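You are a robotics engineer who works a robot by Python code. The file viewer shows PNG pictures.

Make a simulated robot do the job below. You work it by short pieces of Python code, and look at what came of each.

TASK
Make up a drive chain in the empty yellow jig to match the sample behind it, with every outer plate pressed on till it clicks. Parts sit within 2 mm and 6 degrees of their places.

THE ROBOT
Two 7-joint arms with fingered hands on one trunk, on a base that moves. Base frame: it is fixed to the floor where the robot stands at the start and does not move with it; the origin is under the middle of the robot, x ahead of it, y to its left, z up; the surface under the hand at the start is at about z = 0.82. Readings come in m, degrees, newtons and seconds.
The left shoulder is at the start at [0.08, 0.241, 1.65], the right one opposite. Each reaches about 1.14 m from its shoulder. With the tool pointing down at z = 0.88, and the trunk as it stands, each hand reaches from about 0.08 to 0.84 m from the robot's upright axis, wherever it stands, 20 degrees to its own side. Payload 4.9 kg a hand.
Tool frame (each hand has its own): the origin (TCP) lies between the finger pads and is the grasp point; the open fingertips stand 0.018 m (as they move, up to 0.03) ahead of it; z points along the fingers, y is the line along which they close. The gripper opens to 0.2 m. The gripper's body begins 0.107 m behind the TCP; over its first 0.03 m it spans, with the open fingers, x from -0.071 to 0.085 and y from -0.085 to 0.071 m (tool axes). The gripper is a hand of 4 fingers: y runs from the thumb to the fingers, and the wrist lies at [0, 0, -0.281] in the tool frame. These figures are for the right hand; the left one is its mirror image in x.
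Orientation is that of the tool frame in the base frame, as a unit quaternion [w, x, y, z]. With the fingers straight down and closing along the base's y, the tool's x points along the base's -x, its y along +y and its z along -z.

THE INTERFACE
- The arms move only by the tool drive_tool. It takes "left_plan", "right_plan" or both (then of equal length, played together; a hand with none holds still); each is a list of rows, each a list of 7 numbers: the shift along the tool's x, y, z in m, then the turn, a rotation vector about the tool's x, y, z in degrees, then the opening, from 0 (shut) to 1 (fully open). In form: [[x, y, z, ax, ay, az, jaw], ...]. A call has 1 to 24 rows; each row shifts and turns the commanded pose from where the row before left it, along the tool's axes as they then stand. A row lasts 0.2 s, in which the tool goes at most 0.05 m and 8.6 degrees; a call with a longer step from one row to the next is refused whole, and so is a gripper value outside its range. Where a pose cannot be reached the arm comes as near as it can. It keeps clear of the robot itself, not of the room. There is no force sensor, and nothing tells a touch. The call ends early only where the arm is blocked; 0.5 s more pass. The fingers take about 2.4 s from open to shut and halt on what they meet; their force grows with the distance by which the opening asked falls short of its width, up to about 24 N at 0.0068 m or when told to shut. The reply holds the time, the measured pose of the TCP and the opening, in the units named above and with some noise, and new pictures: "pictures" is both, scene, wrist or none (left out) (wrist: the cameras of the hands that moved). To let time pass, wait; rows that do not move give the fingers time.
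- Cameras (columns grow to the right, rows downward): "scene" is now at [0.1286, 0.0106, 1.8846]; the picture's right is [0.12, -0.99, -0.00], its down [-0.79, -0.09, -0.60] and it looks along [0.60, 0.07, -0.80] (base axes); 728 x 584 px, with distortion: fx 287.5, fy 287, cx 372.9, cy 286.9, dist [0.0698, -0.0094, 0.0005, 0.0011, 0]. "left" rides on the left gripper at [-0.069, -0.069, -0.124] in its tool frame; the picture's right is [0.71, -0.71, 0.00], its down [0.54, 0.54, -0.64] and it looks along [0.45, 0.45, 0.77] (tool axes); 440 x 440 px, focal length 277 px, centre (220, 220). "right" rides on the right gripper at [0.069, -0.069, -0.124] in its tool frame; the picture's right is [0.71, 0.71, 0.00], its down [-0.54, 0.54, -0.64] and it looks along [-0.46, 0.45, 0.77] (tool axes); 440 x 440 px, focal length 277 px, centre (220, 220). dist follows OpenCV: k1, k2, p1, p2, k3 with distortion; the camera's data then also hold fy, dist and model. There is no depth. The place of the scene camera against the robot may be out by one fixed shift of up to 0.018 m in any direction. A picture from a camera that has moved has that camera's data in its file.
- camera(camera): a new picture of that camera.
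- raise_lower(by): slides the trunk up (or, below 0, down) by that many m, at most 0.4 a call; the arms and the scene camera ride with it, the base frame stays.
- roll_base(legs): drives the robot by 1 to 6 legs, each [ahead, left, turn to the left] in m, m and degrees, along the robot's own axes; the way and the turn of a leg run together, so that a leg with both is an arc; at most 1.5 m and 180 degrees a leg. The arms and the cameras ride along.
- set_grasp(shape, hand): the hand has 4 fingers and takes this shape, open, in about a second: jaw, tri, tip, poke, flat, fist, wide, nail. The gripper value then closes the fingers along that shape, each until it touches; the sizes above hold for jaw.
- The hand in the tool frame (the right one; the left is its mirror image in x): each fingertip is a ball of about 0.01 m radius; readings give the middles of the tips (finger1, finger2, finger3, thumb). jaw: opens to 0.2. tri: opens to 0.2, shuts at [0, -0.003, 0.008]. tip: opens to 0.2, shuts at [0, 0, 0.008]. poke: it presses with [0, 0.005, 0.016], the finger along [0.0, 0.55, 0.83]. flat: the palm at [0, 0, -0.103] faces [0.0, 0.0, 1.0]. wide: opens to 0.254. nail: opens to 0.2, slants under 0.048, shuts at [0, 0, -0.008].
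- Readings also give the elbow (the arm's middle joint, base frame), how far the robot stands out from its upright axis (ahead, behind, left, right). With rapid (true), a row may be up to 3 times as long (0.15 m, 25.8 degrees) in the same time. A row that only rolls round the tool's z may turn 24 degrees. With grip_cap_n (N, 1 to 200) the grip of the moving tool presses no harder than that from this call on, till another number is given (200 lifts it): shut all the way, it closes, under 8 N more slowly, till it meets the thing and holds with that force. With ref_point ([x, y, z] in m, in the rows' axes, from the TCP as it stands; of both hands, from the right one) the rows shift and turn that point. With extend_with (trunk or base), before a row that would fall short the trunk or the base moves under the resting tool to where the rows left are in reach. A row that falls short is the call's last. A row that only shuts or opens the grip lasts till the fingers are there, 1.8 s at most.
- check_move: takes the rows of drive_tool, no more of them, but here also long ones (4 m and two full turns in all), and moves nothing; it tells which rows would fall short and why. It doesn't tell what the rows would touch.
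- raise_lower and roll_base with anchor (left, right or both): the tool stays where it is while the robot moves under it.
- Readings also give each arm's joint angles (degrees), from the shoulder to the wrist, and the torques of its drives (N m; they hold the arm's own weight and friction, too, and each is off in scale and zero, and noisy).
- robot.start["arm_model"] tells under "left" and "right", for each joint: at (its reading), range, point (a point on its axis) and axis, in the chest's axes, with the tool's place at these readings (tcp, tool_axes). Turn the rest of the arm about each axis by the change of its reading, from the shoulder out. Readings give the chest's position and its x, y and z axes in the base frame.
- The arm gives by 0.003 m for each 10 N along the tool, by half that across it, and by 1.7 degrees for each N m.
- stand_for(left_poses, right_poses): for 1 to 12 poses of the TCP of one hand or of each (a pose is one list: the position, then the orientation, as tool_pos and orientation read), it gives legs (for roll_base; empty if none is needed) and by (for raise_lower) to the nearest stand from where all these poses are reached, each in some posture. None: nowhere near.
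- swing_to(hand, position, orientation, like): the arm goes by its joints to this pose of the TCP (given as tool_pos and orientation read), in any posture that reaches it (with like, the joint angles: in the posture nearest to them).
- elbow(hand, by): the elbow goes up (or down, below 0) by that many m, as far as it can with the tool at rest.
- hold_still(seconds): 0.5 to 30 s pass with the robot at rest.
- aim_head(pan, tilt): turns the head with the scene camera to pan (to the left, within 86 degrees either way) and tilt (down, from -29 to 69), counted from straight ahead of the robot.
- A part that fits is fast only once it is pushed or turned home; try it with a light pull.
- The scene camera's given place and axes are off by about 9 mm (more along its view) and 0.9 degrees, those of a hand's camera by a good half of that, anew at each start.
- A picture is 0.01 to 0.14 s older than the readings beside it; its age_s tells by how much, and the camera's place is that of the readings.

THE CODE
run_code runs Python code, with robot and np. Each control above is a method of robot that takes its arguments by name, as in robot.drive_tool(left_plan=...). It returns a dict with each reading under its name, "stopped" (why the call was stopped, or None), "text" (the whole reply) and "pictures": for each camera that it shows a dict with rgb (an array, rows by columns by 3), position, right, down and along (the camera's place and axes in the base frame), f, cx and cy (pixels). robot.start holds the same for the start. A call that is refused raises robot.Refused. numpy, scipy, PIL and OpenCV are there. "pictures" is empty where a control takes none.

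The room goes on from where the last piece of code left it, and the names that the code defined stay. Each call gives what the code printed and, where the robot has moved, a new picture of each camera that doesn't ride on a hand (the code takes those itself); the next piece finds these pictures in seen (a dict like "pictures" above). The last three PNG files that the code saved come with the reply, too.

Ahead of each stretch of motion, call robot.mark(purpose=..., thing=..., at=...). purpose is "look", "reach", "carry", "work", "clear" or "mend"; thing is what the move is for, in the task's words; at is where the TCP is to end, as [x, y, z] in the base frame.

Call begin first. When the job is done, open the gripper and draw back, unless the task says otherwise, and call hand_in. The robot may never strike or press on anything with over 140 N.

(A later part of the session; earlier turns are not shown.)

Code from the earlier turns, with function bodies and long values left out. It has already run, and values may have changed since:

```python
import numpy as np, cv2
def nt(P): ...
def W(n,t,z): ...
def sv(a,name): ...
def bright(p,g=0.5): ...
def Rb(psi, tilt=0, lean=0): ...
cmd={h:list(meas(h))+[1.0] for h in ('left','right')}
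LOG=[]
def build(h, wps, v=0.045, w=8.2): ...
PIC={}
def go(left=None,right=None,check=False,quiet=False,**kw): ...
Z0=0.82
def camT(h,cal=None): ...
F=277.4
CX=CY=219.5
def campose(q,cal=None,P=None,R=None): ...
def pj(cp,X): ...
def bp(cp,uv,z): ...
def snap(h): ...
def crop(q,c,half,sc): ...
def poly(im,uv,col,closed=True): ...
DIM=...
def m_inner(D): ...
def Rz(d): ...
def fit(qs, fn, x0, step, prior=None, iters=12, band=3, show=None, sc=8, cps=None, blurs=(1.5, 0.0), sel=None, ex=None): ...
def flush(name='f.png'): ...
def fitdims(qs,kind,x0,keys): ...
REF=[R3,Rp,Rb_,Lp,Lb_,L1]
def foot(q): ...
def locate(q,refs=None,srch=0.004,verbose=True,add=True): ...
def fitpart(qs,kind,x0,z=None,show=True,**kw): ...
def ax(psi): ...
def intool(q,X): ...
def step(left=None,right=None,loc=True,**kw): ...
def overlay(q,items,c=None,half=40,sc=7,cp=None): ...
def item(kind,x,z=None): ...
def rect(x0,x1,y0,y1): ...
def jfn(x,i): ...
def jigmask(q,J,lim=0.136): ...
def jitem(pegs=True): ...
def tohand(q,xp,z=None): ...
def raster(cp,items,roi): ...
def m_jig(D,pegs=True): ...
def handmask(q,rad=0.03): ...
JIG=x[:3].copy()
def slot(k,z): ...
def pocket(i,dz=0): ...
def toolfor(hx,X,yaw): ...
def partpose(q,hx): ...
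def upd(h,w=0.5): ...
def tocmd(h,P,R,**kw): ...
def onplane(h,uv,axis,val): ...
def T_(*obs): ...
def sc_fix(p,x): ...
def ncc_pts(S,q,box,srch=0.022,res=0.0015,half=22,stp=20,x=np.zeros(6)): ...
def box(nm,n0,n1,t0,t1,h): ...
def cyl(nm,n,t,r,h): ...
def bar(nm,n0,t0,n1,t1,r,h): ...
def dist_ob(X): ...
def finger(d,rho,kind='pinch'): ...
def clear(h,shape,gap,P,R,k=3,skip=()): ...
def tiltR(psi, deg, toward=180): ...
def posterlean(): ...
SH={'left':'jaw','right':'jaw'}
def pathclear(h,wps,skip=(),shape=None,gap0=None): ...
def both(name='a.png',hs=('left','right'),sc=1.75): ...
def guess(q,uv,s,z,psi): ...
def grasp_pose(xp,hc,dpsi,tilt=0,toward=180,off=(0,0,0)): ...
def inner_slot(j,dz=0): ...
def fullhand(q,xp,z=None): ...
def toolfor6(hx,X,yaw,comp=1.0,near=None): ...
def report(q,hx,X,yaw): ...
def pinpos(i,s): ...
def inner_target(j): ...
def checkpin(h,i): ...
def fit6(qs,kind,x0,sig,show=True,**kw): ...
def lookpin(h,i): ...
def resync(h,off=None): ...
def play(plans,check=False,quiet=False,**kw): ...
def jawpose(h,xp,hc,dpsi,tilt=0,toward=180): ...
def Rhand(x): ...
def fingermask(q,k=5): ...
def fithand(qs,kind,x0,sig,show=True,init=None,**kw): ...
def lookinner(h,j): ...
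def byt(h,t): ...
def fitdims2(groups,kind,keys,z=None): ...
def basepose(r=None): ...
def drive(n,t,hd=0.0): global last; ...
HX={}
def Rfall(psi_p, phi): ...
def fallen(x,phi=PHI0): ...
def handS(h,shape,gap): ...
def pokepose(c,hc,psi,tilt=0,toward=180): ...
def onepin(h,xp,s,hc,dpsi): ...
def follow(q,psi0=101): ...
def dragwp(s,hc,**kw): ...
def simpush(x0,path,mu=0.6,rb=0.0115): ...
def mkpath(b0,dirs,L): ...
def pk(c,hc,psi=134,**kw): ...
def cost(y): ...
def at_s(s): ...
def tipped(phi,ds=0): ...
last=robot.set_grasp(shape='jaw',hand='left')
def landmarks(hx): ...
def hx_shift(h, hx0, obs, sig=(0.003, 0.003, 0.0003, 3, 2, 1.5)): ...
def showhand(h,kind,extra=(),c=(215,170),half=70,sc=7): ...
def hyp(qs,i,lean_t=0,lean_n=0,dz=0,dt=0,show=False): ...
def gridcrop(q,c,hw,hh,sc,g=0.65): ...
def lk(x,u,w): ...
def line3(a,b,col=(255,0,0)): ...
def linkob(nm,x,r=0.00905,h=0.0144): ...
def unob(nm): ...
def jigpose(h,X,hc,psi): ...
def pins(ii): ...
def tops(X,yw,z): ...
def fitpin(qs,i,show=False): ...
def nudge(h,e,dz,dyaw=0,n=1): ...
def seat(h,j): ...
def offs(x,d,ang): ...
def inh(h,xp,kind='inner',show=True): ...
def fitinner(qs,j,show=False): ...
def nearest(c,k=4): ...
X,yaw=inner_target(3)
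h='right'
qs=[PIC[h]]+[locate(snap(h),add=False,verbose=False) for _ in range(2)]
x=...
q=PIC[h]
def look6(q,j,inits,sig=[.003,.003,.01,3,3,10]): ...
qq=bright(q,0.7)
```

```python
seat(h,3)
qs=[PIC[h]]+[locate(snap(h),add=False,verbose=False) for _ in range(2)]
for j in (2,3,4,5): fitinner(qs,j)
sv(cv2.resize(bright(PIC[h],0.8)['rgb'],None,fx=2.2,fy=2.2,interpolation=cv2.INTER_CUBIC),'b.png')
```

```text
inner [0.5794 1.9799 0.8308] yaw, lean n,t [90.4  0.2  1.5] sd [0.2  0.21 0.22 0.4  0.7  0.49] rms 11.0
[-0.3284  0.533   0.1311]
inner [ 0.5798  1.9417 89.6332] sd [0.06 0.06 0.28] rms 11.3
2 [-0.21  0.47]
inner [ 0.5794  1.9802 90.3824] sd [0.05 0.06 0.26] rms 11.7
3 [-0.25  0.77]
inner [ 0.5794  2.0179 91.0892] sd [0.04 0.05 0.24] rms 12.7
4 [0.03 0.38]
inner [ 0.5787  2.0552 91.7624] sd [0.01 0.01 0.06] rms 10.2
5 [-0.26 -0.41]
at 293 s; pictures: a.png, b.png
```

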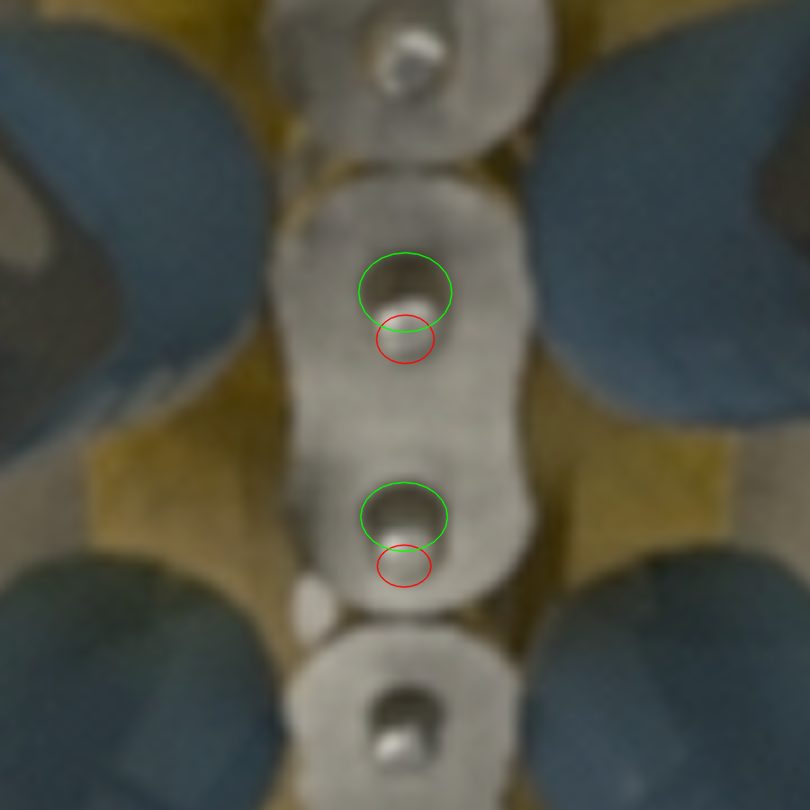

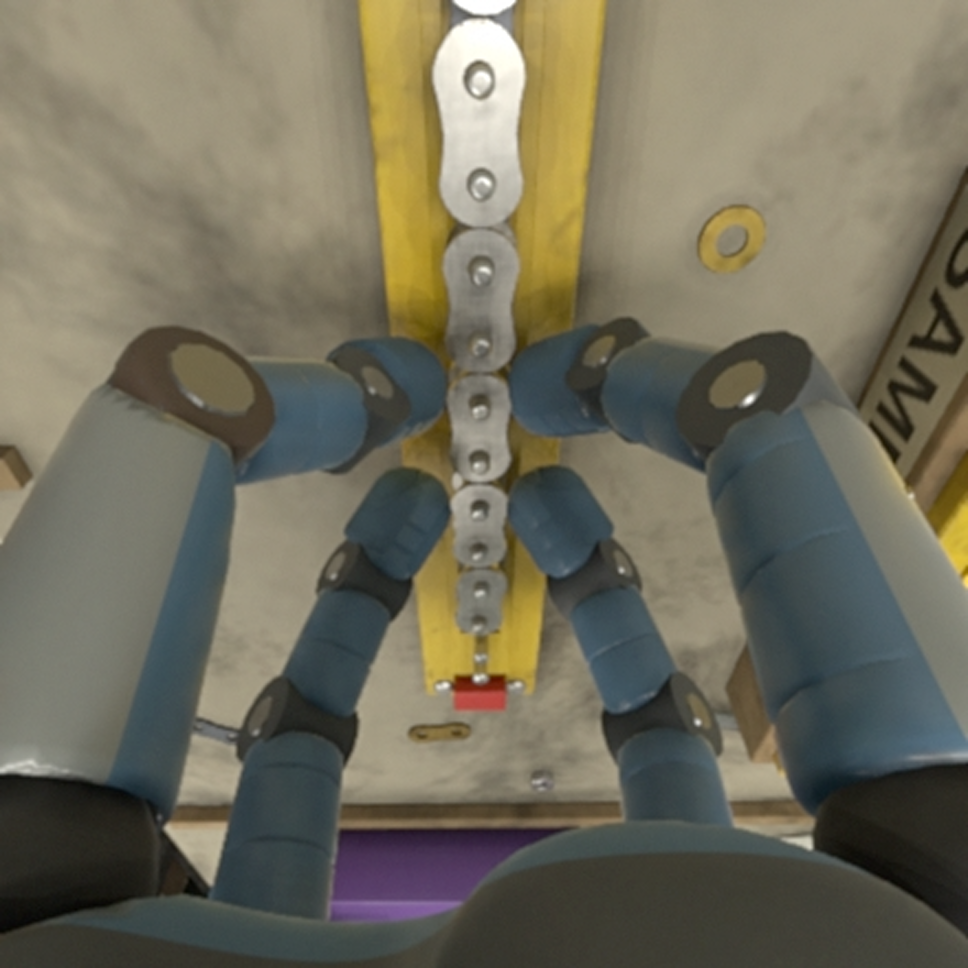

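```python
cyl('gwash',0.645,2.03,0.009,0.002)
xP2=fitpart([REF[7],REF[8]],'plate',[0.434,1.765,-35],show=True); flush()
xG=fitpart([REF[94],REF[96],REF[98]],'plate',[0.5601,1.7629,9.5],show=False)
for psi in (-35,-28,-22,-18): print(psi,clear('right','nail',0.025,np.r_[xP2[:2],Z0+0.002],Rb(psi)))
for psi in (9.5,0,-3,-5,-8): print(psi,clear('right','nail',0.025,np.r_[xG[:2],Z0+0.002],Rb(psi)))
p0=cmd[h][0]
for psi in (-22,158):
    go(right=[dict(p=p0+[0,0,0.045]),dict(p=np.r_[xP2[:2],Z0+0.08],R=Rb(psi)),dict(p=np.r_[xP2[:2],Z0+0.002])],check=True)
print([l for l in last['text'].split('\n') if 'allow' in l])
```

```text
plate [  0.4412   1.7588 -42.4832] sd [0.1  0.1  0.71] rms 9.4
plate [0.56   1.7629 9.6733] sd [0.05 0.04 0.23] rms 5.2
-35 [(-7.9, 'div1'), (6.5, 'ptray'), (40.4, 'wood0'), ('low', -1.5)]
-28 [(6.0, 'div1'), (21.7, 'ptray'), (35.4, 'wood0'), ('low', -1.5)]
-22 [(19.7, 'div1'), (27.2, 'nut0'), (30.5, 'wood0'), ('low', -1.5)]
-18 [(23.1, 'nut0'), (24.8, 'div1'), (27.3, 'wood0'), ('low', -1.5)]
9.5 [(-3.4, 'jig'), (-1.5, 'wrench'), (0.4, 'red'), ('low', -1.5)]
0 [(-7.3, 'red'), (-3.8, 'jig'), (3.1, 'wrench'), ('low', -1.5)]
-3 [(-9.4, 'red'), (-3.8, 'jig'), (9.1, 'wrench'), ('low', -1.5)]
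-5 [(-10.4, 'red'), (-3.7, 'jig'), (12.8, 'chain'), ('low', -1.5)]
-8 [(-10.6, 'red'), (-3.5, 'jig'), (12.9, 'chain'), ('low', -1.5)]
every row is in reach
right fingertips at the last pose, as now bent (base frame): [[1.467, 1.057, 0.813], [1.432, 1.067, 0.812], [1.442, 1.102, 0.813], [1.477, 1.091, 0.813]]
every row is in reach
right fingertips at the last pose, as now bent (base frame): [[1.441, 1.1, 0.813], [1.476, 1.091, 0.812], [1.466, 1.056, 0.813], [1.431, 1.066, 0.813]]
["right joints allow a turn about the tool's z of: [80.0, -310.0]"]
at 293 s; pictures: scene, f.png
```

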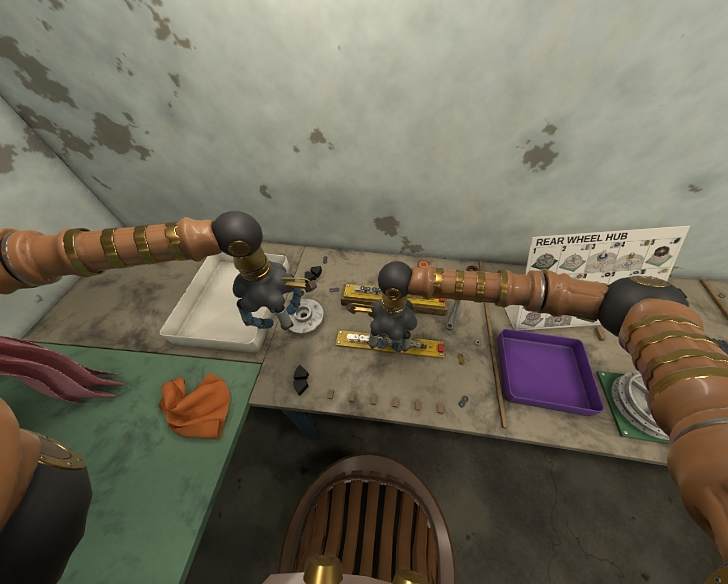

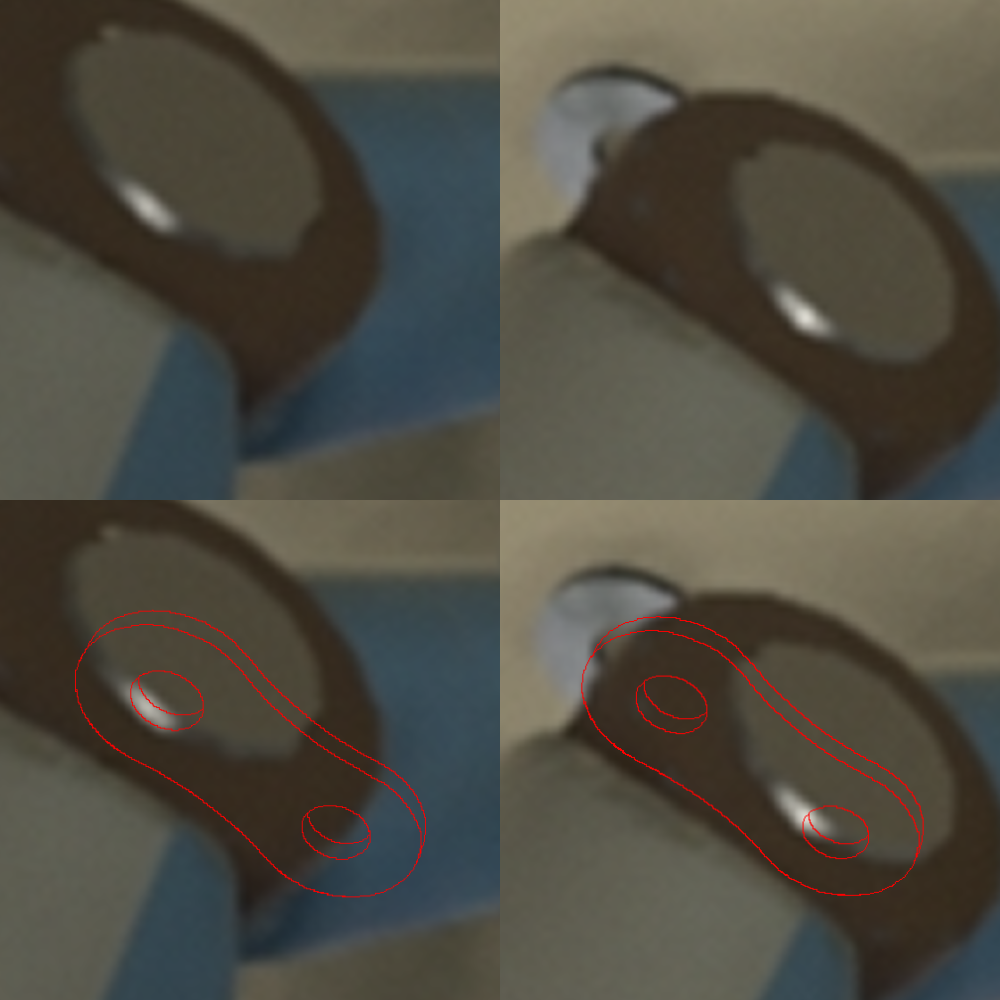

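```python
xP2=fitpart([REF[94],REF[96]],'plate',[0.438,1.763,-35],show=False)
robot.mark(purpose='clear',thing='inner link',at=list(W(*(p0+[0,0,0.05]))))
go(right=[dict(p=p0+[0,0,0.05],v=0.03)],quiet=True)
robot.mark(purpose='reach',thing='outer plate',at=list(W(xP2[0],xP2[1],Z0+0.002)))
last=robot.set_grasp(shape='nail',hand='right'); SH['right']='nail'; cmd['right'][2]=1.0
print(last['right_fingertips'],last['right_finger_gap'])
Pp=np.r_[xP2[:2],Z0]
wp=[dict(p=Pp+[0.03,0.05,0.10],R=Rb(135),g=0.13),tocmd(h,Pp+[0,0,0.035],Rb(158),g=0.13),dict(n=1)]
print(len(build(h,wp))); pathclear(h,wp)
step(right=wp)
sv(cv2.resize(bright(PIC[h],0.8)['rgb'],None,fx=2.2,fy=2.2,interpolation=cv2.INTER_CUBIC),'b.png')
```

```text
plate [  0.4385   1.7646 -34.3247] sd [0.02 0.02 0.11] rms 6.1
[[0.142, 0.0001, -0.0102], [0.0, 0.1079, 0.0094], [-0.1366, 0.0002, -0.006], [-0.0006, -0.1086, 0.0091]] 0.1915
15
right path clearance (40.0, 'div1', 'row', 13, 'of', 15) low 31.4
t 298.2 chest z 1.4157
right p [0.4405 1.7632 0.8525] err mm [-1.9 -1.1  0.8] psi 158.1 rot err [-0.1  -0.18 -0.28] gap 0.0256 q [49.6, 88.2, -138.8, 134.3, 50.0, -58.7, 29.3]
    tips [[0.1456, -0.0004, -0.0124], [0.0, 0.0223, -0.0073], [-0.1451, -0.0002, -0.0133], [0.0003, -0.0231, -0.0082]]
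right located n 69 med 0.30 corr [-0.49 -0.14 -0.33  0.03  0.1  -0.01] P [0.4396 1.7631 0.8522] P-cmd [-2.85 -1.3   0.46] [-0.1  -0.05 -0.31]
at 298 s; pictures: scene, b.png
```

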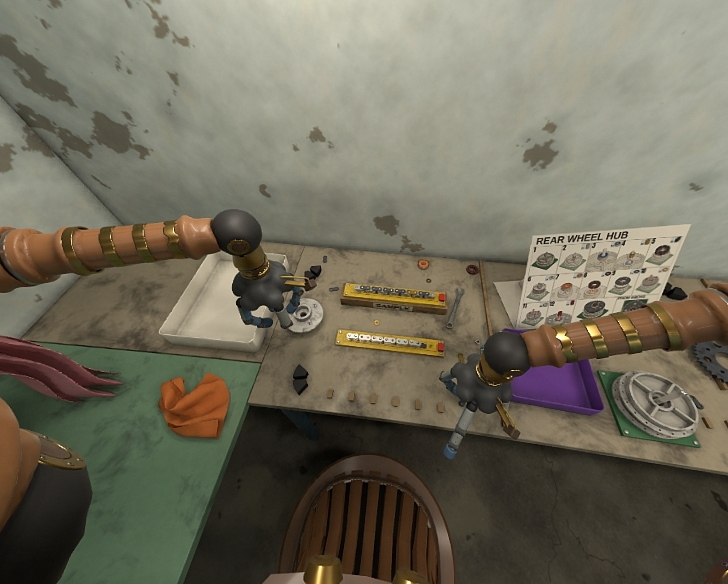

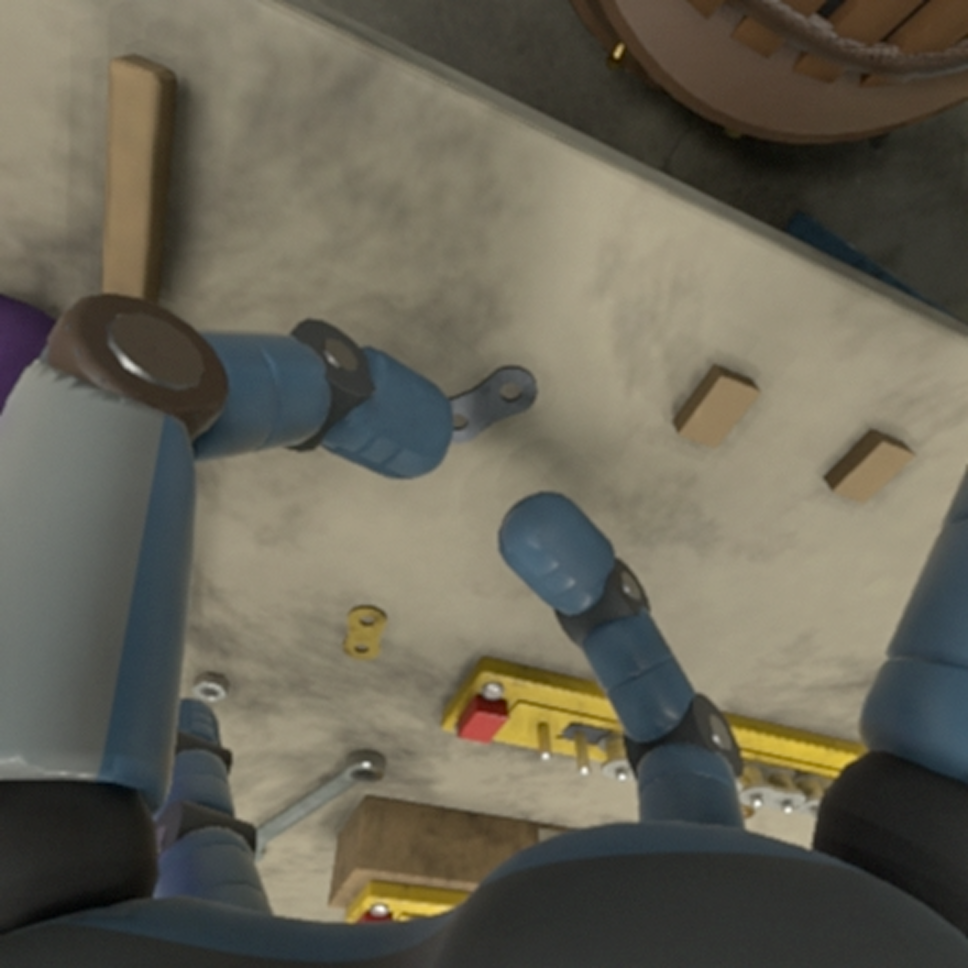

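```python
qs=[PIC[h]]+[locate(snap(h),add=False,verbose=False) for _ in range(2)]
xP2b=fitpart(qs,'plate',xP2,show=False)
q=PIC[h]; cp=camT(h); im,f=crop(bright(q,0.65),(215,205),90,6)
tips=np.array(last['right_fingertips'])
for c in tips[[1,3]]:
    d=c-cp[0]; d/=np.linalg.norm(d); a=np.cross(d,[0,0,1]); a/=np.linalg.norm(a); b=np.cross(d,a)
    th=np.linspace(0,2*np.pi,40); poly(im,f(pj(cp,c+0.01*(np.cos(th)[:,None]*a+np.sin(th)[:,None]*b))),(255,0,0))
sv(im,'a.png')
# joint discs: intersect with the plane x=+0.0115 (camera side)
def onx(uv,x0):
    d=cp[1]@np.array([(uv[0]-CX)/F,(uv[1]-CY)/F,1]); return cp[0]+d*(x0-cp[0][0])/d[0]
for uv in [(342/2.2,350/2.2),(155/2.2,350/2.2),(627/2.2,583/2.2),(713/2.2,728/2.2)]: print(uv,onx(uv,0.0105)*1e3,onx(uv,0.013)*1e3)
```

```text
plate [  0.4427   1.7611 -45.2044] sd [0.17 0.16 0.87] rms 8.0
(155.45454545454544, 159.09090909090907) [ 10.5    -48.8975 -13.0193] [ 13.     -49.8164 -17.6796]
(70.45454545454545, 159.09090909090907) [ 10.5    -73.8137 -46.9405] [ 13.     -73.6863 -50.1764]
(285.0, 265.0) [ 10.5     45.7087 -16.1761] [ 13.      40.8172 -20.7039]
(324.09090909090907, 330.9090909090909) [ 10.5     71.2921 -47.3851] [ 13.      65.3263 -50.6023]
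at 298 s; pictures: a.png
```

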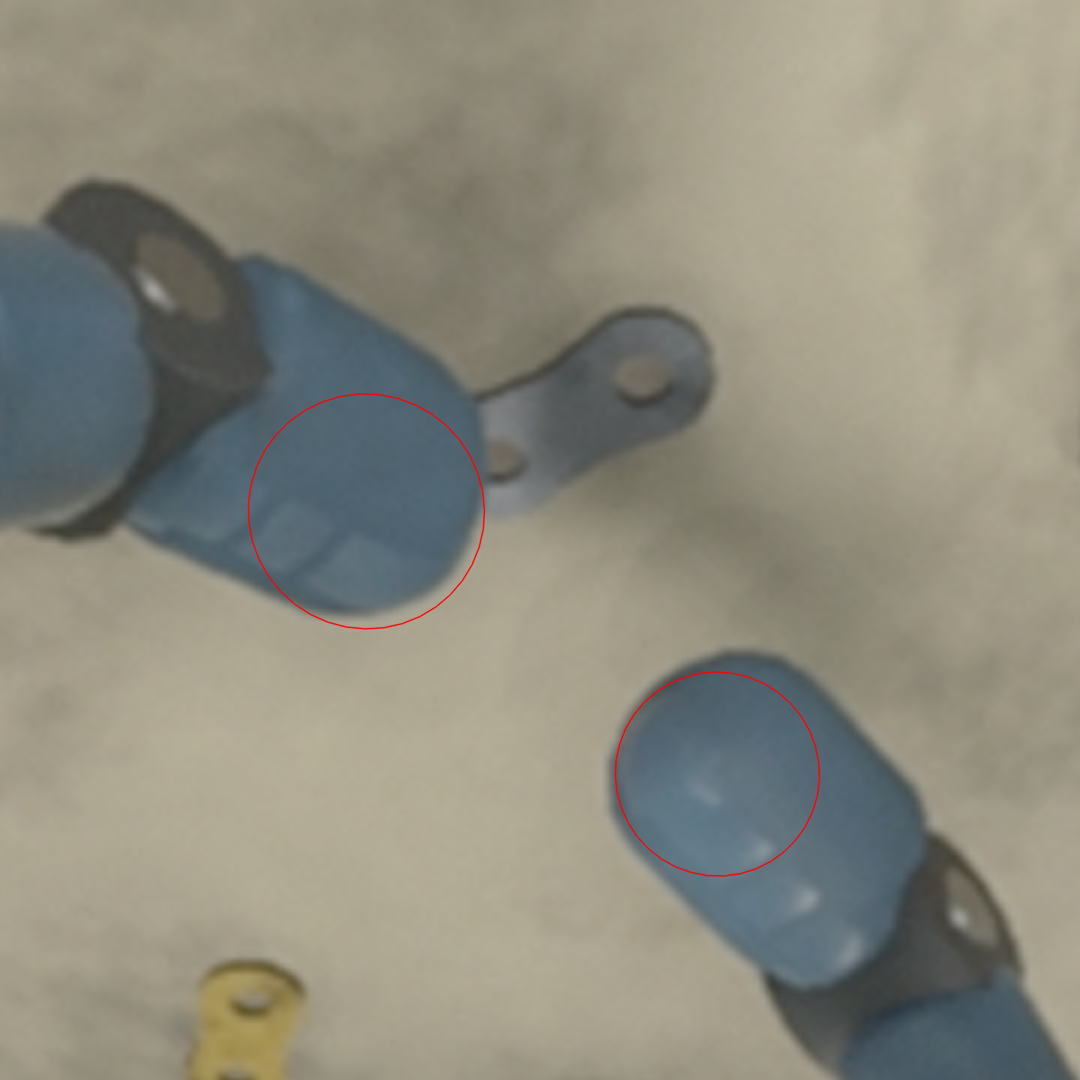

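```python
cpw=campose(q)
hs=[bp(cpw,np.array(uv)/6+np.array([215-90,205-90])-0.5+0.5/6,Z0+0.0018) for uv in ((643,378),(497,460))]
print(hs,(hs[0]+hs[1])/2,np.linalg.norm(hs[0]-hs[1]),np.degrees(np.arctan2(*(hs[1]-hs[0])[[1,0]])))
```

```text
[array([0.4308, 1.7699, 0.8203]), array([0.4467, 1.7593, 0.8203])] [0.4388 1.7646 0.8203] 0.01919618716082295 -33.66629851138763
at 298 s; pictures: none, as the robot has not moved
```

```python
xP2=np.array([0.4387,1.7646,-34.0]); upd(h,1.0)
Pp=np.r_[xP2[:2],Z0]; Rn=Rb(158)
step(right=[tocmd(h,Pp+[0,0,0.012],Rn,v=0.015),tocmd(h,Pp+[0,0,0.0055],Rn,n=2),dict(n=1)])
print((PIC[h]['P']-Pp)*1e3,last['right_joint torques'])
sv(crop(bright(PIC[h],0.65),(215,205),90,6)[0],'a.png')
```

```text
t 299.4 chest z 1.4199
right p [0.4401 1.7627 0.8243] err mm [-1.5 -3.2  0.8] psi 158.1 rot err [-0.33 -0.09 -0.26] gap 0.0251 q [51.4, 82.5, -139.3, 130.9, 47.2, -61.5, 26.8]
    tips [[0.1456, -0.0004, -0.0124], [-0.0012, 0.0212, -0.0082], [-0.1451, -0.0002, -0.0133], [0.0003, -0.0231, -0.0082]]
right located n 61 med 0.28 corr [-0.53  0.24 -0.93  0.02  0.01 -0.05] P [0.439  1.764  0.8237] P-cmd [-2.52 -1.92  0.11] [-0.33 -0.14 -0.37]
[ 0.3416 -0.6161  5.1787] [-1.34, 26.25, 10.48, 5.68, 0.41, 0.19, -0.18]
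at 299 s; pictures: scene, a.png
```

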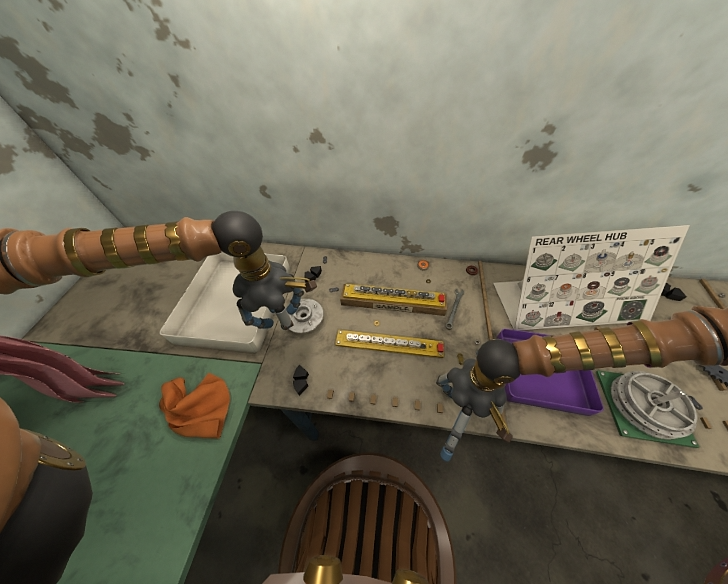

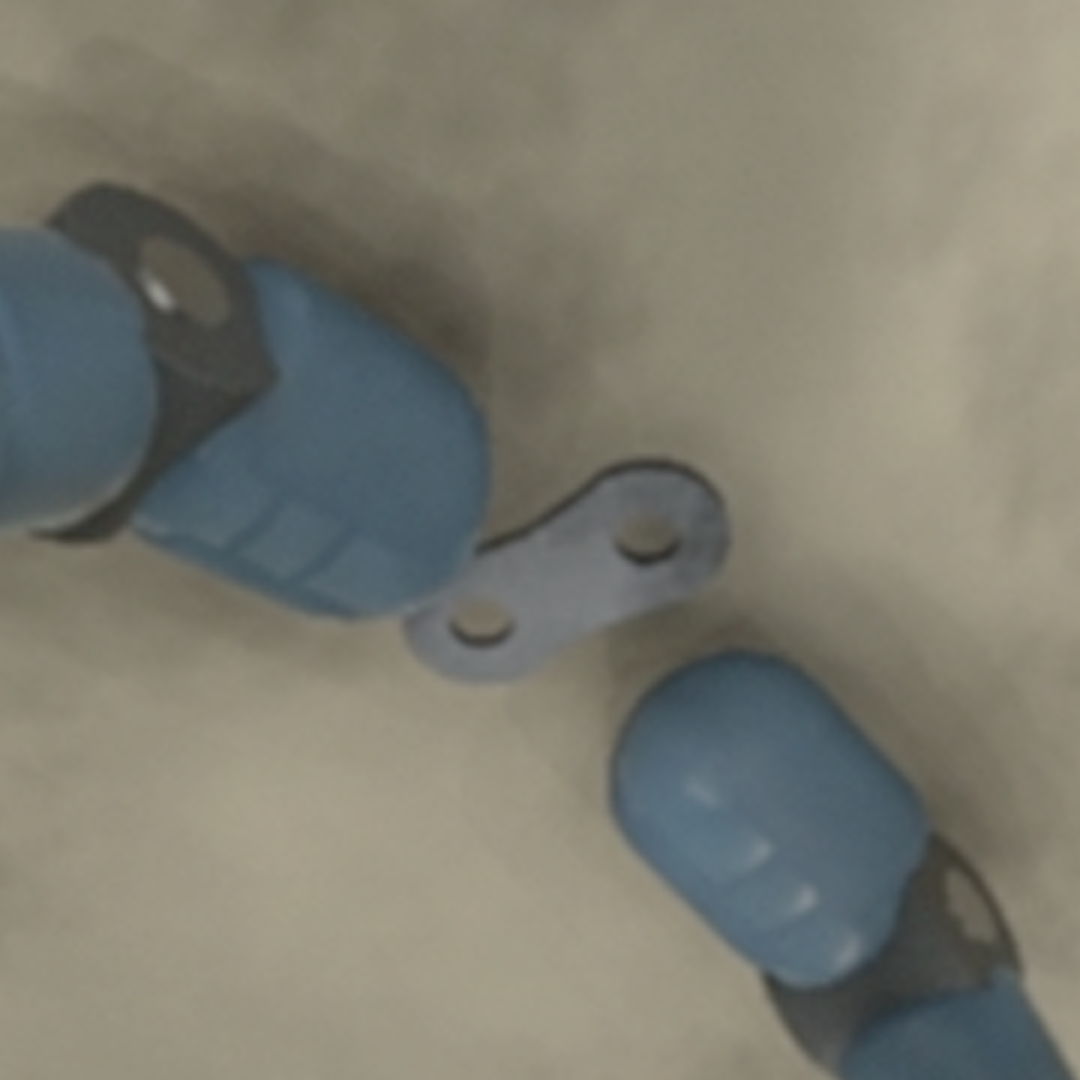

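```python
q0=PIC[h]
step(right=[dict(p=cmd[h][0]+[-0.0003,0.0006,-0.0027],n=2),dict(n=1)])
print((PIC[h]['P']-Pp)*1e3,last['right_joint torques'])
def flow(qa,qb,boxes):
    a=cv2.cvtColor(qa['rgb'],cv2.COLOR_RGB2GRAY).astype(np.float32); b=cv2.cvtColor(qb['rgb'],cv2.COLOR_RGB2GRAY).astype(np.float32); o=[]
    for (u,v,r) in boxes:
        M=np.eye(2,3,dtype=np.float32); 
        try: _,M=cv2.findTransformECC(a[v-r:v+r,u-r:u+r],b[v-r:v+r,u-r:u+r],M,cv2.MOTION_TRANSLATION,(3,50,1e-4),None,3); o.append(M[:,2].round(2))
        except Exception as e: o.append(None)
    return o
print(flow(q0,PIC[h],[(185,203,16),(245,242,18),(152,165,14)]))
sv(crop(bright(PIC[h],0.65),(215,205),90,6)[0],'a.png')
```

```text
t 300.2 chest z 1.4199
right p [0.4388 1.7642 0.8231] err mm [-2.4 -2.3  2.3] psi 157.9 rot err [-0.31 -0.21 -0.42] gap 0.0251 q [51.4, 82.2, -139.6, 130.8, 46.8, -61.5, 26.9]
    tips [[0.1456, -0.0004, -0.0124], [-0.0003, 0.0217, -0.0078], [-0.1451, -0.0002, -0.0133], [0.0003, -0.0231, -0.0082]]
right located n 145 med 0.33 corr [-0.63 -0.18 -0.89 -0.05  0.08  0.04] P [0.4381 1.7642 0.8215] P-cmd [-3.16 -2.29  0.67] [-0.35 -0.13 -0.36]
[-0.6008 -0.3836  3.0339] [-0.39, 25.48, 9.62, 5.61, 0.57, 0.09, -0.13]
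[array([-0.07,  0.02], dtype=float32), array([-0.56,  0.07], dtype=float32), array([0.12, 0.07], dtype=float32)]
at 300 s; pictures: scene, a.png
```

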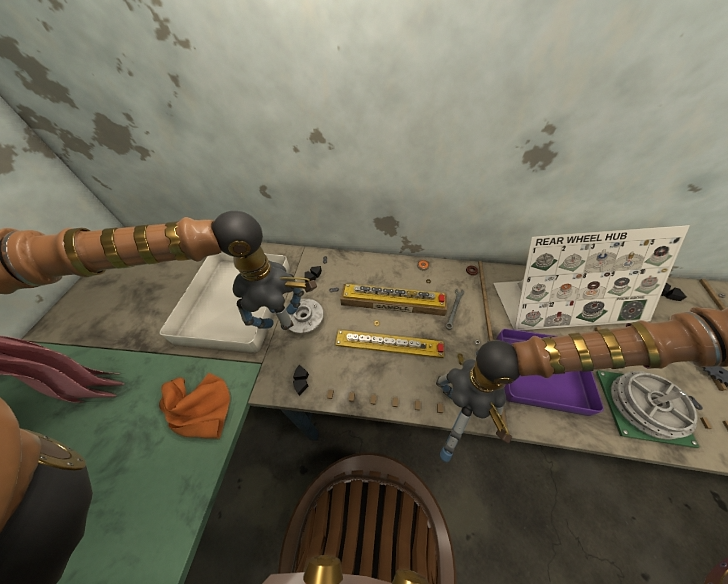

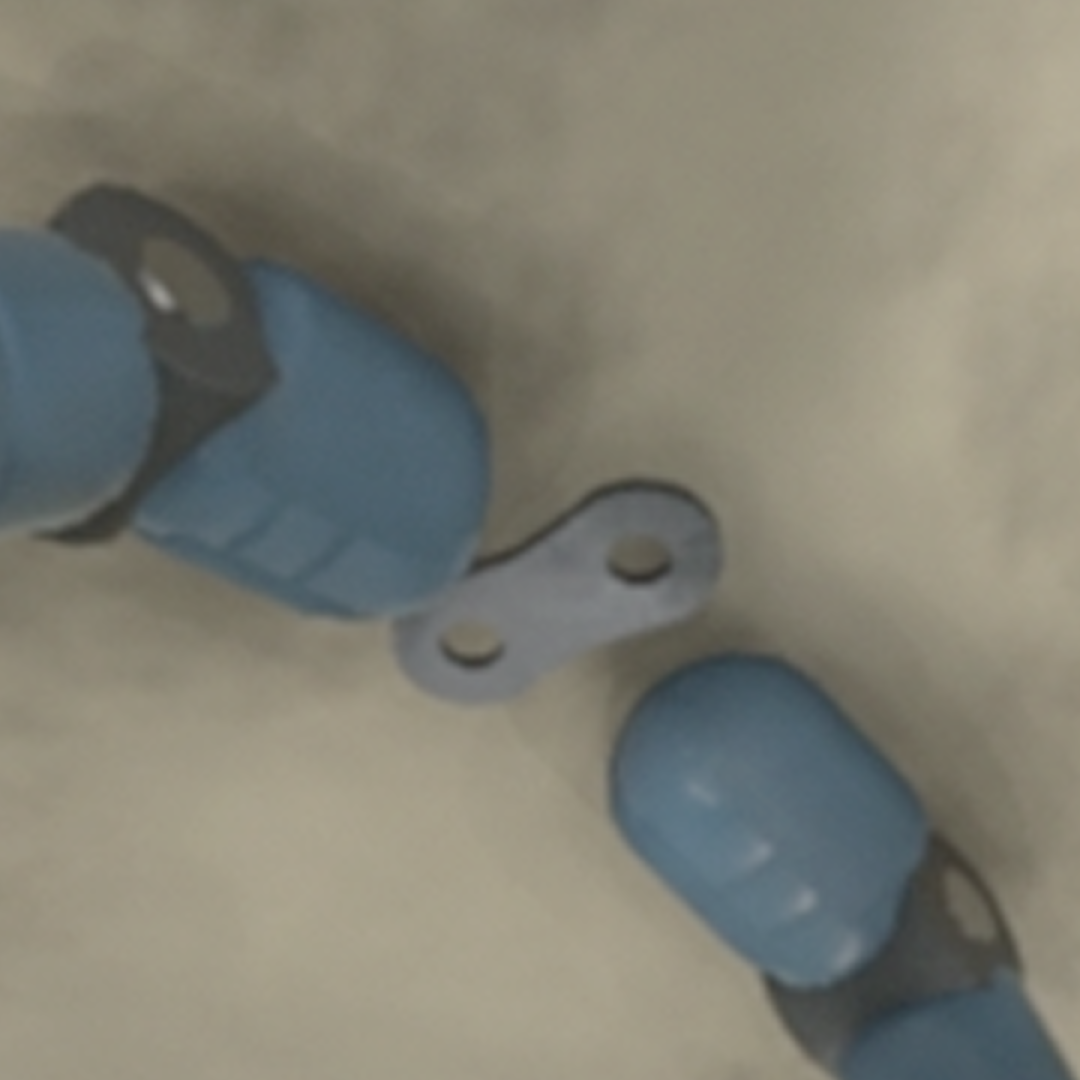

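```python
q0=PIC[h]
step(right=[dict(p=cmd[h][0]+[0,0,-0.0008],n=1),dict(g=0.0,n=1),dict(n=2)],grip_cap_n=5)
print((PIC[h]['P']-Pp)*1e3,last['right_joint torques'])
sv(crop(bright(PIC[h],0.65),(215,205),90,6)[0],'a.png')
```

```text
t 301.5 chest z 1.4198
right p [0.4388 1.7646 0.8229] err mm [-2.5 -2.   2.9] psi 157.9 rot err [-0.31 -0.21 -0.42] gap 0.0088 q [51.4, 82.1, -139.6, 130.7, 46.8, -61.5, 26.9]
    tips [[0.143, -0.0001, -0.012], [0.0003, 0.0147, -0.0084], [-0.1431, 0.0004, -0.0109], [-0.0002, -0.0142, -0.0078]]
right located n 201 med 0.28 corr [-0.69 -0.15 -0.79 -0.05  0.06  0.02] P [0.438  1.7646 0.8214] P-cmd [-3.23 -1.93  1.37] [-0.35 -0.15 -0.38]
[-0.6624 -0.0241  2.9369] [-0.62, 24.54, 9.52, 4.21, 0.33, 0.09, -0.07]
at 301 s; pictures: scene, a.png
```

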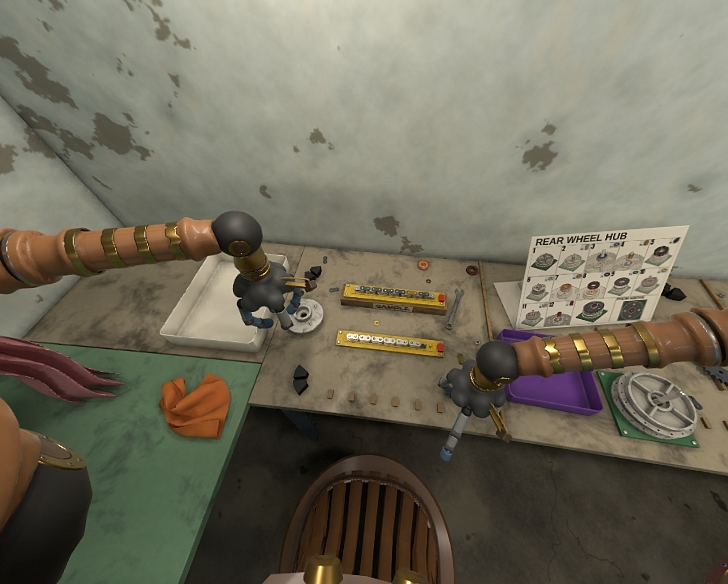

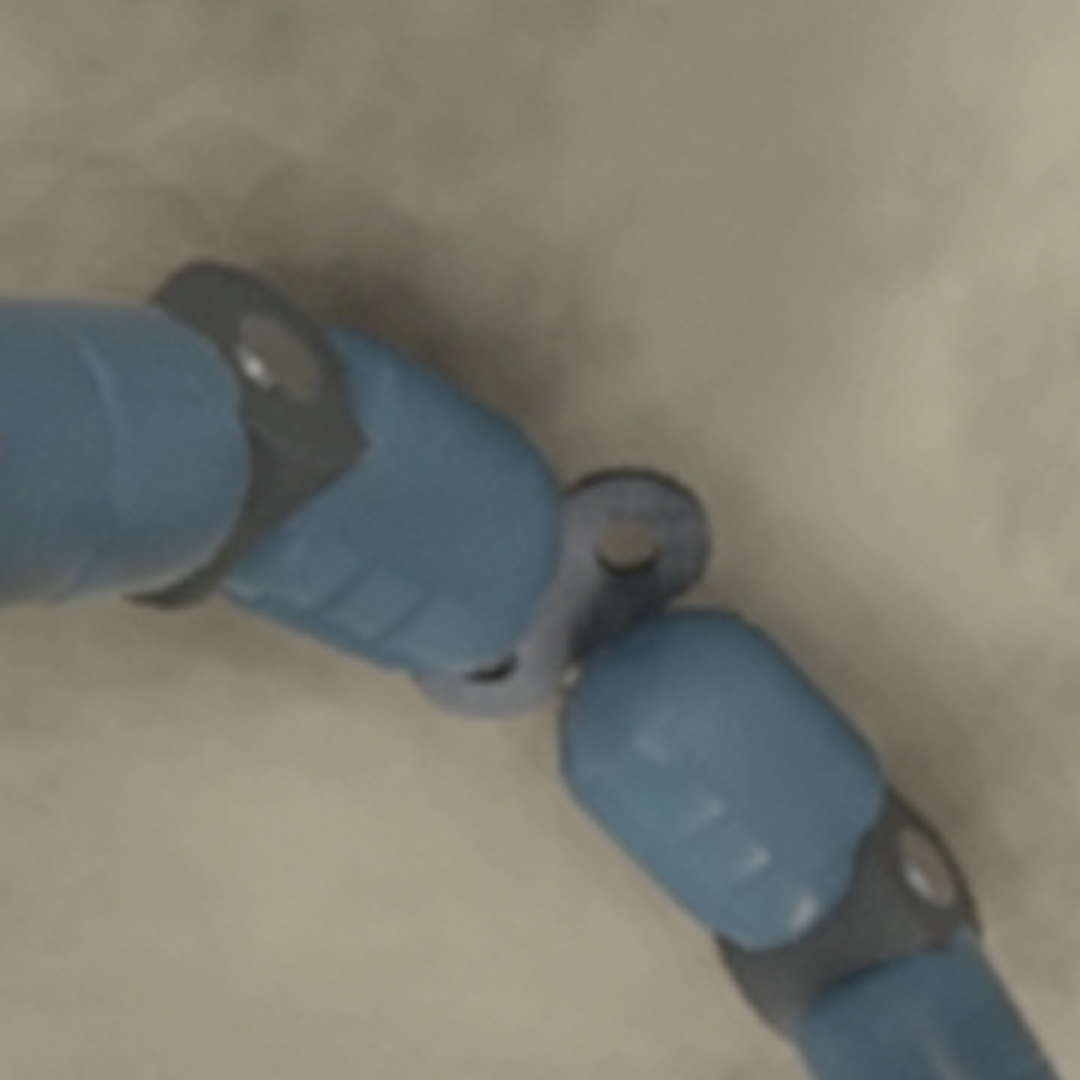

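```python
q0=PIC[h]
xa=fitpart([q0],'plate',[0.4385,1.7645,-22],show=False,blurs=(0.8,0))
robot.mark(purpose='carry',thing='outer plate',at=list(W(*(pocket(2)+[0,0,0.025]))))
step(right=[dict(p=cmd[h][0]+[0,0,0.016],n=2),dict(n=1)])
print((PIC[h]['P']-Pp)*1e3,last['right_joint torques'])
sv(np.hstack([crop(bright(x,0.65),(222,215),60,8)[0] for x in (q0,PIC[h])]),'a.png')
```

```text
plate [  0.4391   1.7648 -23.2275] sd [0.09 0.1  0.52] rms 6.9
t 302.5 chest z 1.4199
right p [0.4394 1.7636 0.8377] err mm [-1.8 -2.9  1.7] psi 157.9 rot err [-0.31 -0.21 -0.42] gap 0.0093 q [51.7, 83.5, -138.5, 132.4, 48.0, -62.0, 26.9]
    tips [[0.1214, -0.0004, 0.0032], [0.0003, 0.0147, -0.0084], [-0.1231, -0.0004, 0.0035], [-0.0002, -0.0142, -0.0078]]
right located n 220 med 0.26 corr [-0.76  0.65 -0.44 -0.06  0.03 -0.04] P [0.4384 1.7643 0.8362] P-cmd [-2.88 -2.21  0.12] [-0.38 -0.13 -0.45]
[-0.3212 -0.3081 17.6861] [-0.89, 25.46, 10.33, 5.2, 0.48, 0.19, -0.2]
at 303 s; pictures: scene, a.png
```

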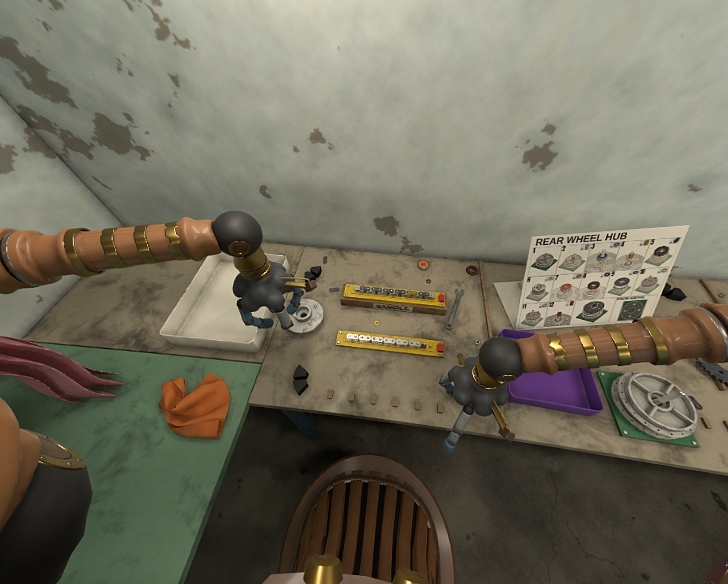

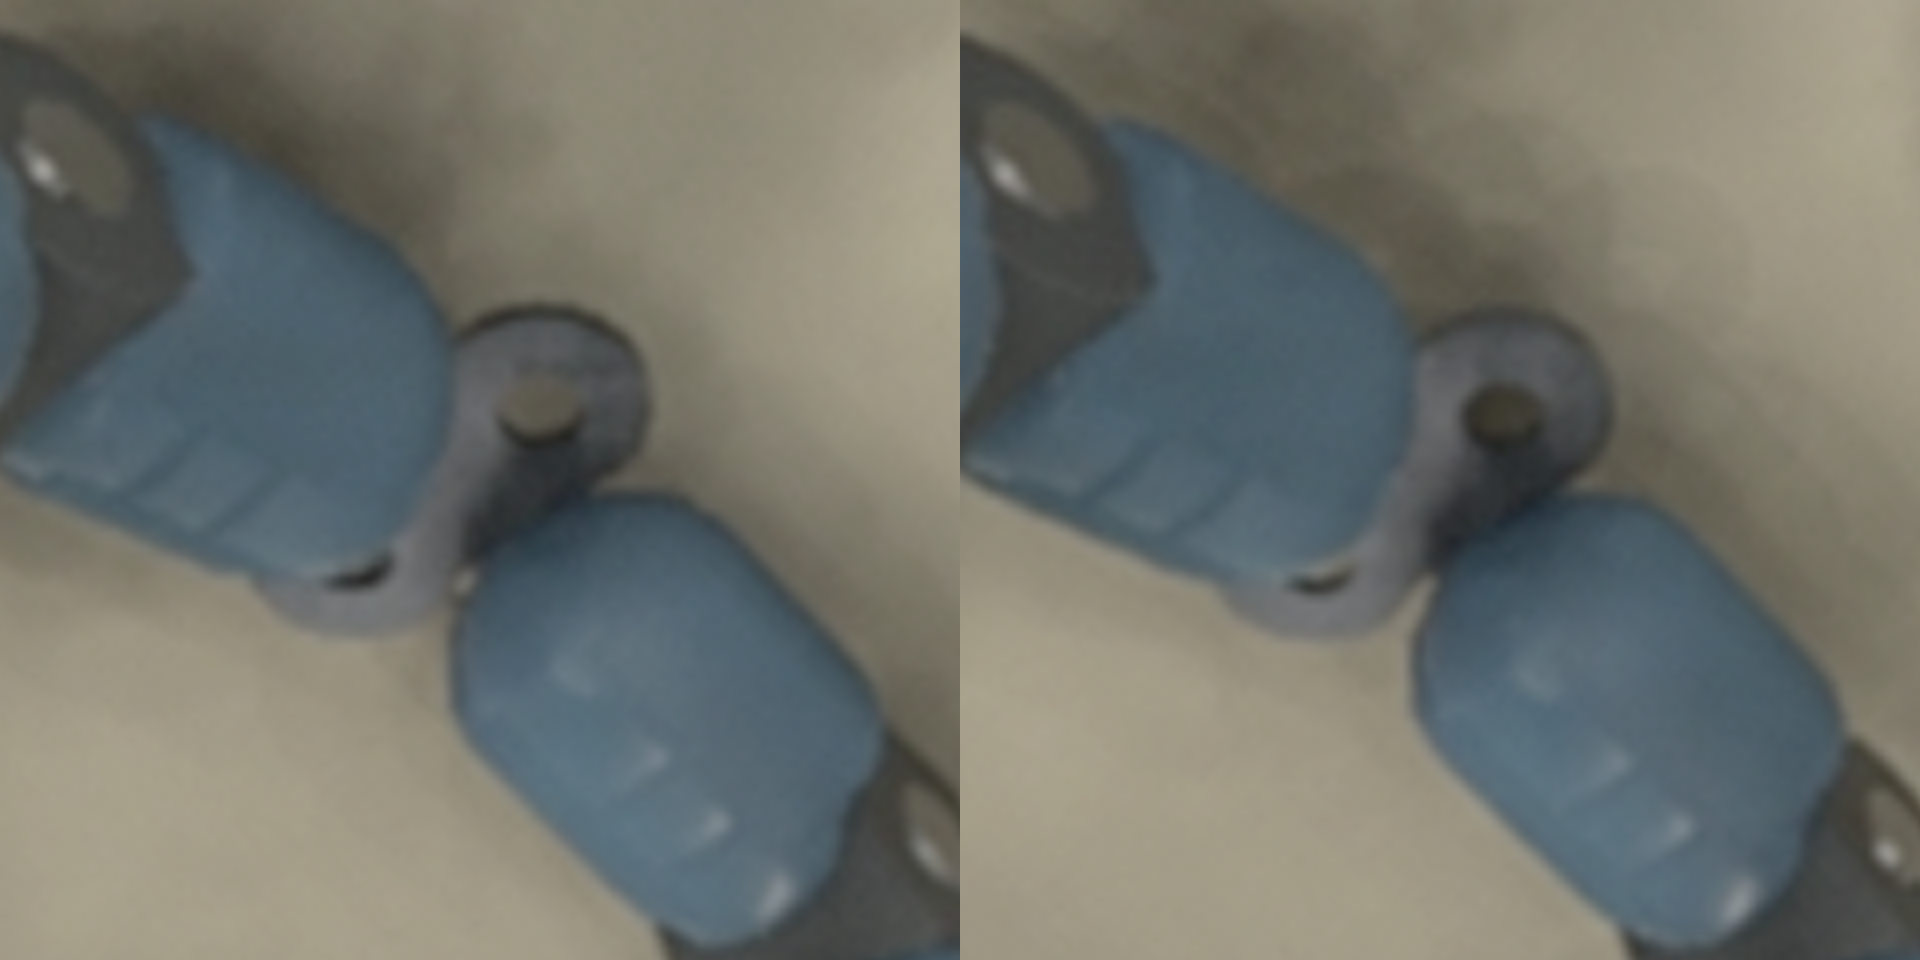

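```python
for i,q in enumerate(LOG):
    t=q['tips']
    if abs(t[0][0])>0.112 and abs(t[1][1])<0.1 and 'time' in q: print(i,q['h'],q['time'],t[[0,2]][:,[0,2]].ravel(),t[[1,3]][:,[1,2]].ravel())
q=snap(h); sv(cv2.resize(bright(q,0.8)['rgb'],None,fx=2.2,fy=2.2,interpolation=cv2.INTER_CUBIC),'b.png')
r=robot.camera(camera=h); print(r.keys()); print(r['text'][:600])
```

```text
0 right 17.8 [ 0.1447 -0.0124 -0.1452 -0.0128] [ 0.0238 -0.0083 -0.0233 -0.0078]
1 left 17.8 [-0.1463 -0.0134  0.1461 -0.0127] [ 0.0234 -0.0072 -0.0239 -0.008 ]
2 right 22.3 [ 0.1447 -0.0124 -0.1452 -0.0128] [ 0.0256  0.0091 -0.0365  0.0081]
3 left 22.3 [-0.1463 -0.0134  0.1461 -0.0127] [ 0.0274  0.0092 -0.0391  0.0078]
6 right 24.2 [ 0.1372 -0.0056 -0.137  -0.0066] [ 0.0168  0.0082 -0.019   0.0084]
7 left 24.2 [-0.145  -0.0125  0.1461 -0.0127] [ 0.0173  0.0076 -0.0183  0.008 ]
10 right 25.5 [ 0.1329 -0.002  -0.1332 -0.0015] [ 0.0111  0.0083 -0.0098  0.0075]
11 left 27.0 [-0.146  -0.0143  0.1461 -0.0127] [ 0.0249  0.0075 -0.0251  0.0082]
12 left 28.3 [-0.146  -0.0143  0.1461 -0.0127] [ 0.0249  0.0075 -0.0251  0.0082]
13 right 29.4 [ 0.1167  0.006  -0.1169  0.0056] [ 0.0111  0.0083 -0.0098  0.0075]
14 left 30.9 [-0.1392 -0.0072  0.142  -0.0104] [ 0.0104  0.0081 -0.0089  0.0081]
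15 left 33.5 [-0.1234  0.0046  0.1159  0.0058] [ 0.0104  0.0081 -0.0089  0.0081]
16 left 34.8 [-0.1302 -0.0007  0.1288  0.0001] [ 0.0117  0.0079 -0.0089  0.0081]
17 left 35.9 [-0.1301 -0.0014  0.129  -0.0009] [ 0.0117  0.0079 -0.0089  0.0081]
18 left 36.8 [-0.1162  0.0054  0.1175  0.0056] [ 0.0113  0.0079 -0.0089  0.0081]
19 left 38.9 [-0.1458 -0.0126  0.1458 -0.0127] [ 0.0206  0.0076 -0.0206  0.0078]
20 right 41.9 [ 0.1161  0.0068 -0.1154  0.0081] [ 0.0105  0.0075 -0.0098  0.0075]
21 left 41.9 [-0.1458 -0.0126  0.1458 -0.0127] [ 0.0259  0.0078 -0.0261  0.0075]
22 right 43.0 [ 0.1161  0.0068 -0.1154  0.0081] [ 0.0109  0.0082 -0.0098  0.0075]
23 right 45.1 [ 0.1438 -0.0119 -0.1464 -0.0132] [ 0.0199  0.0084 -0.0188  0.0081]
24 right 46.2 [ 0.1428 -0.0107 -0.1464 -0.0132] [ 0.0393  0.0085 -0.0394  0.008 ]
184 right 298.2 [ 0.1456 -0.0124 -0.1451 -0.0133] [ 0.0223 -0.0073 -0.0231 -0.0082]
187 right 299.4 [ 0.1456 -0.0124 -0.1451 -0.0133] [ 0.0212 -0.0082 -0.0231 -0.0082]
188 right 300.2 [ 0.1456 -0.0124 -0.1451 -0.0133] [ 0.0217 -0.0078 -0.0231 -0.0082]
189 right 301.5 [ 0.143  -0.012  -0.1431 -0.0109] [ 0.0147 -0.0084 -0.0142 -0.0078]
190 right 302.5 [ 0.1214  0.0032 -0.1231  0.0035] [ 0.0147 -0.0084 -0.0142 -0.0078]
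dict_keys(['stopped', 'text', 'taken', 'pictures'])
taken
at 303 s; pictures: b.png
```

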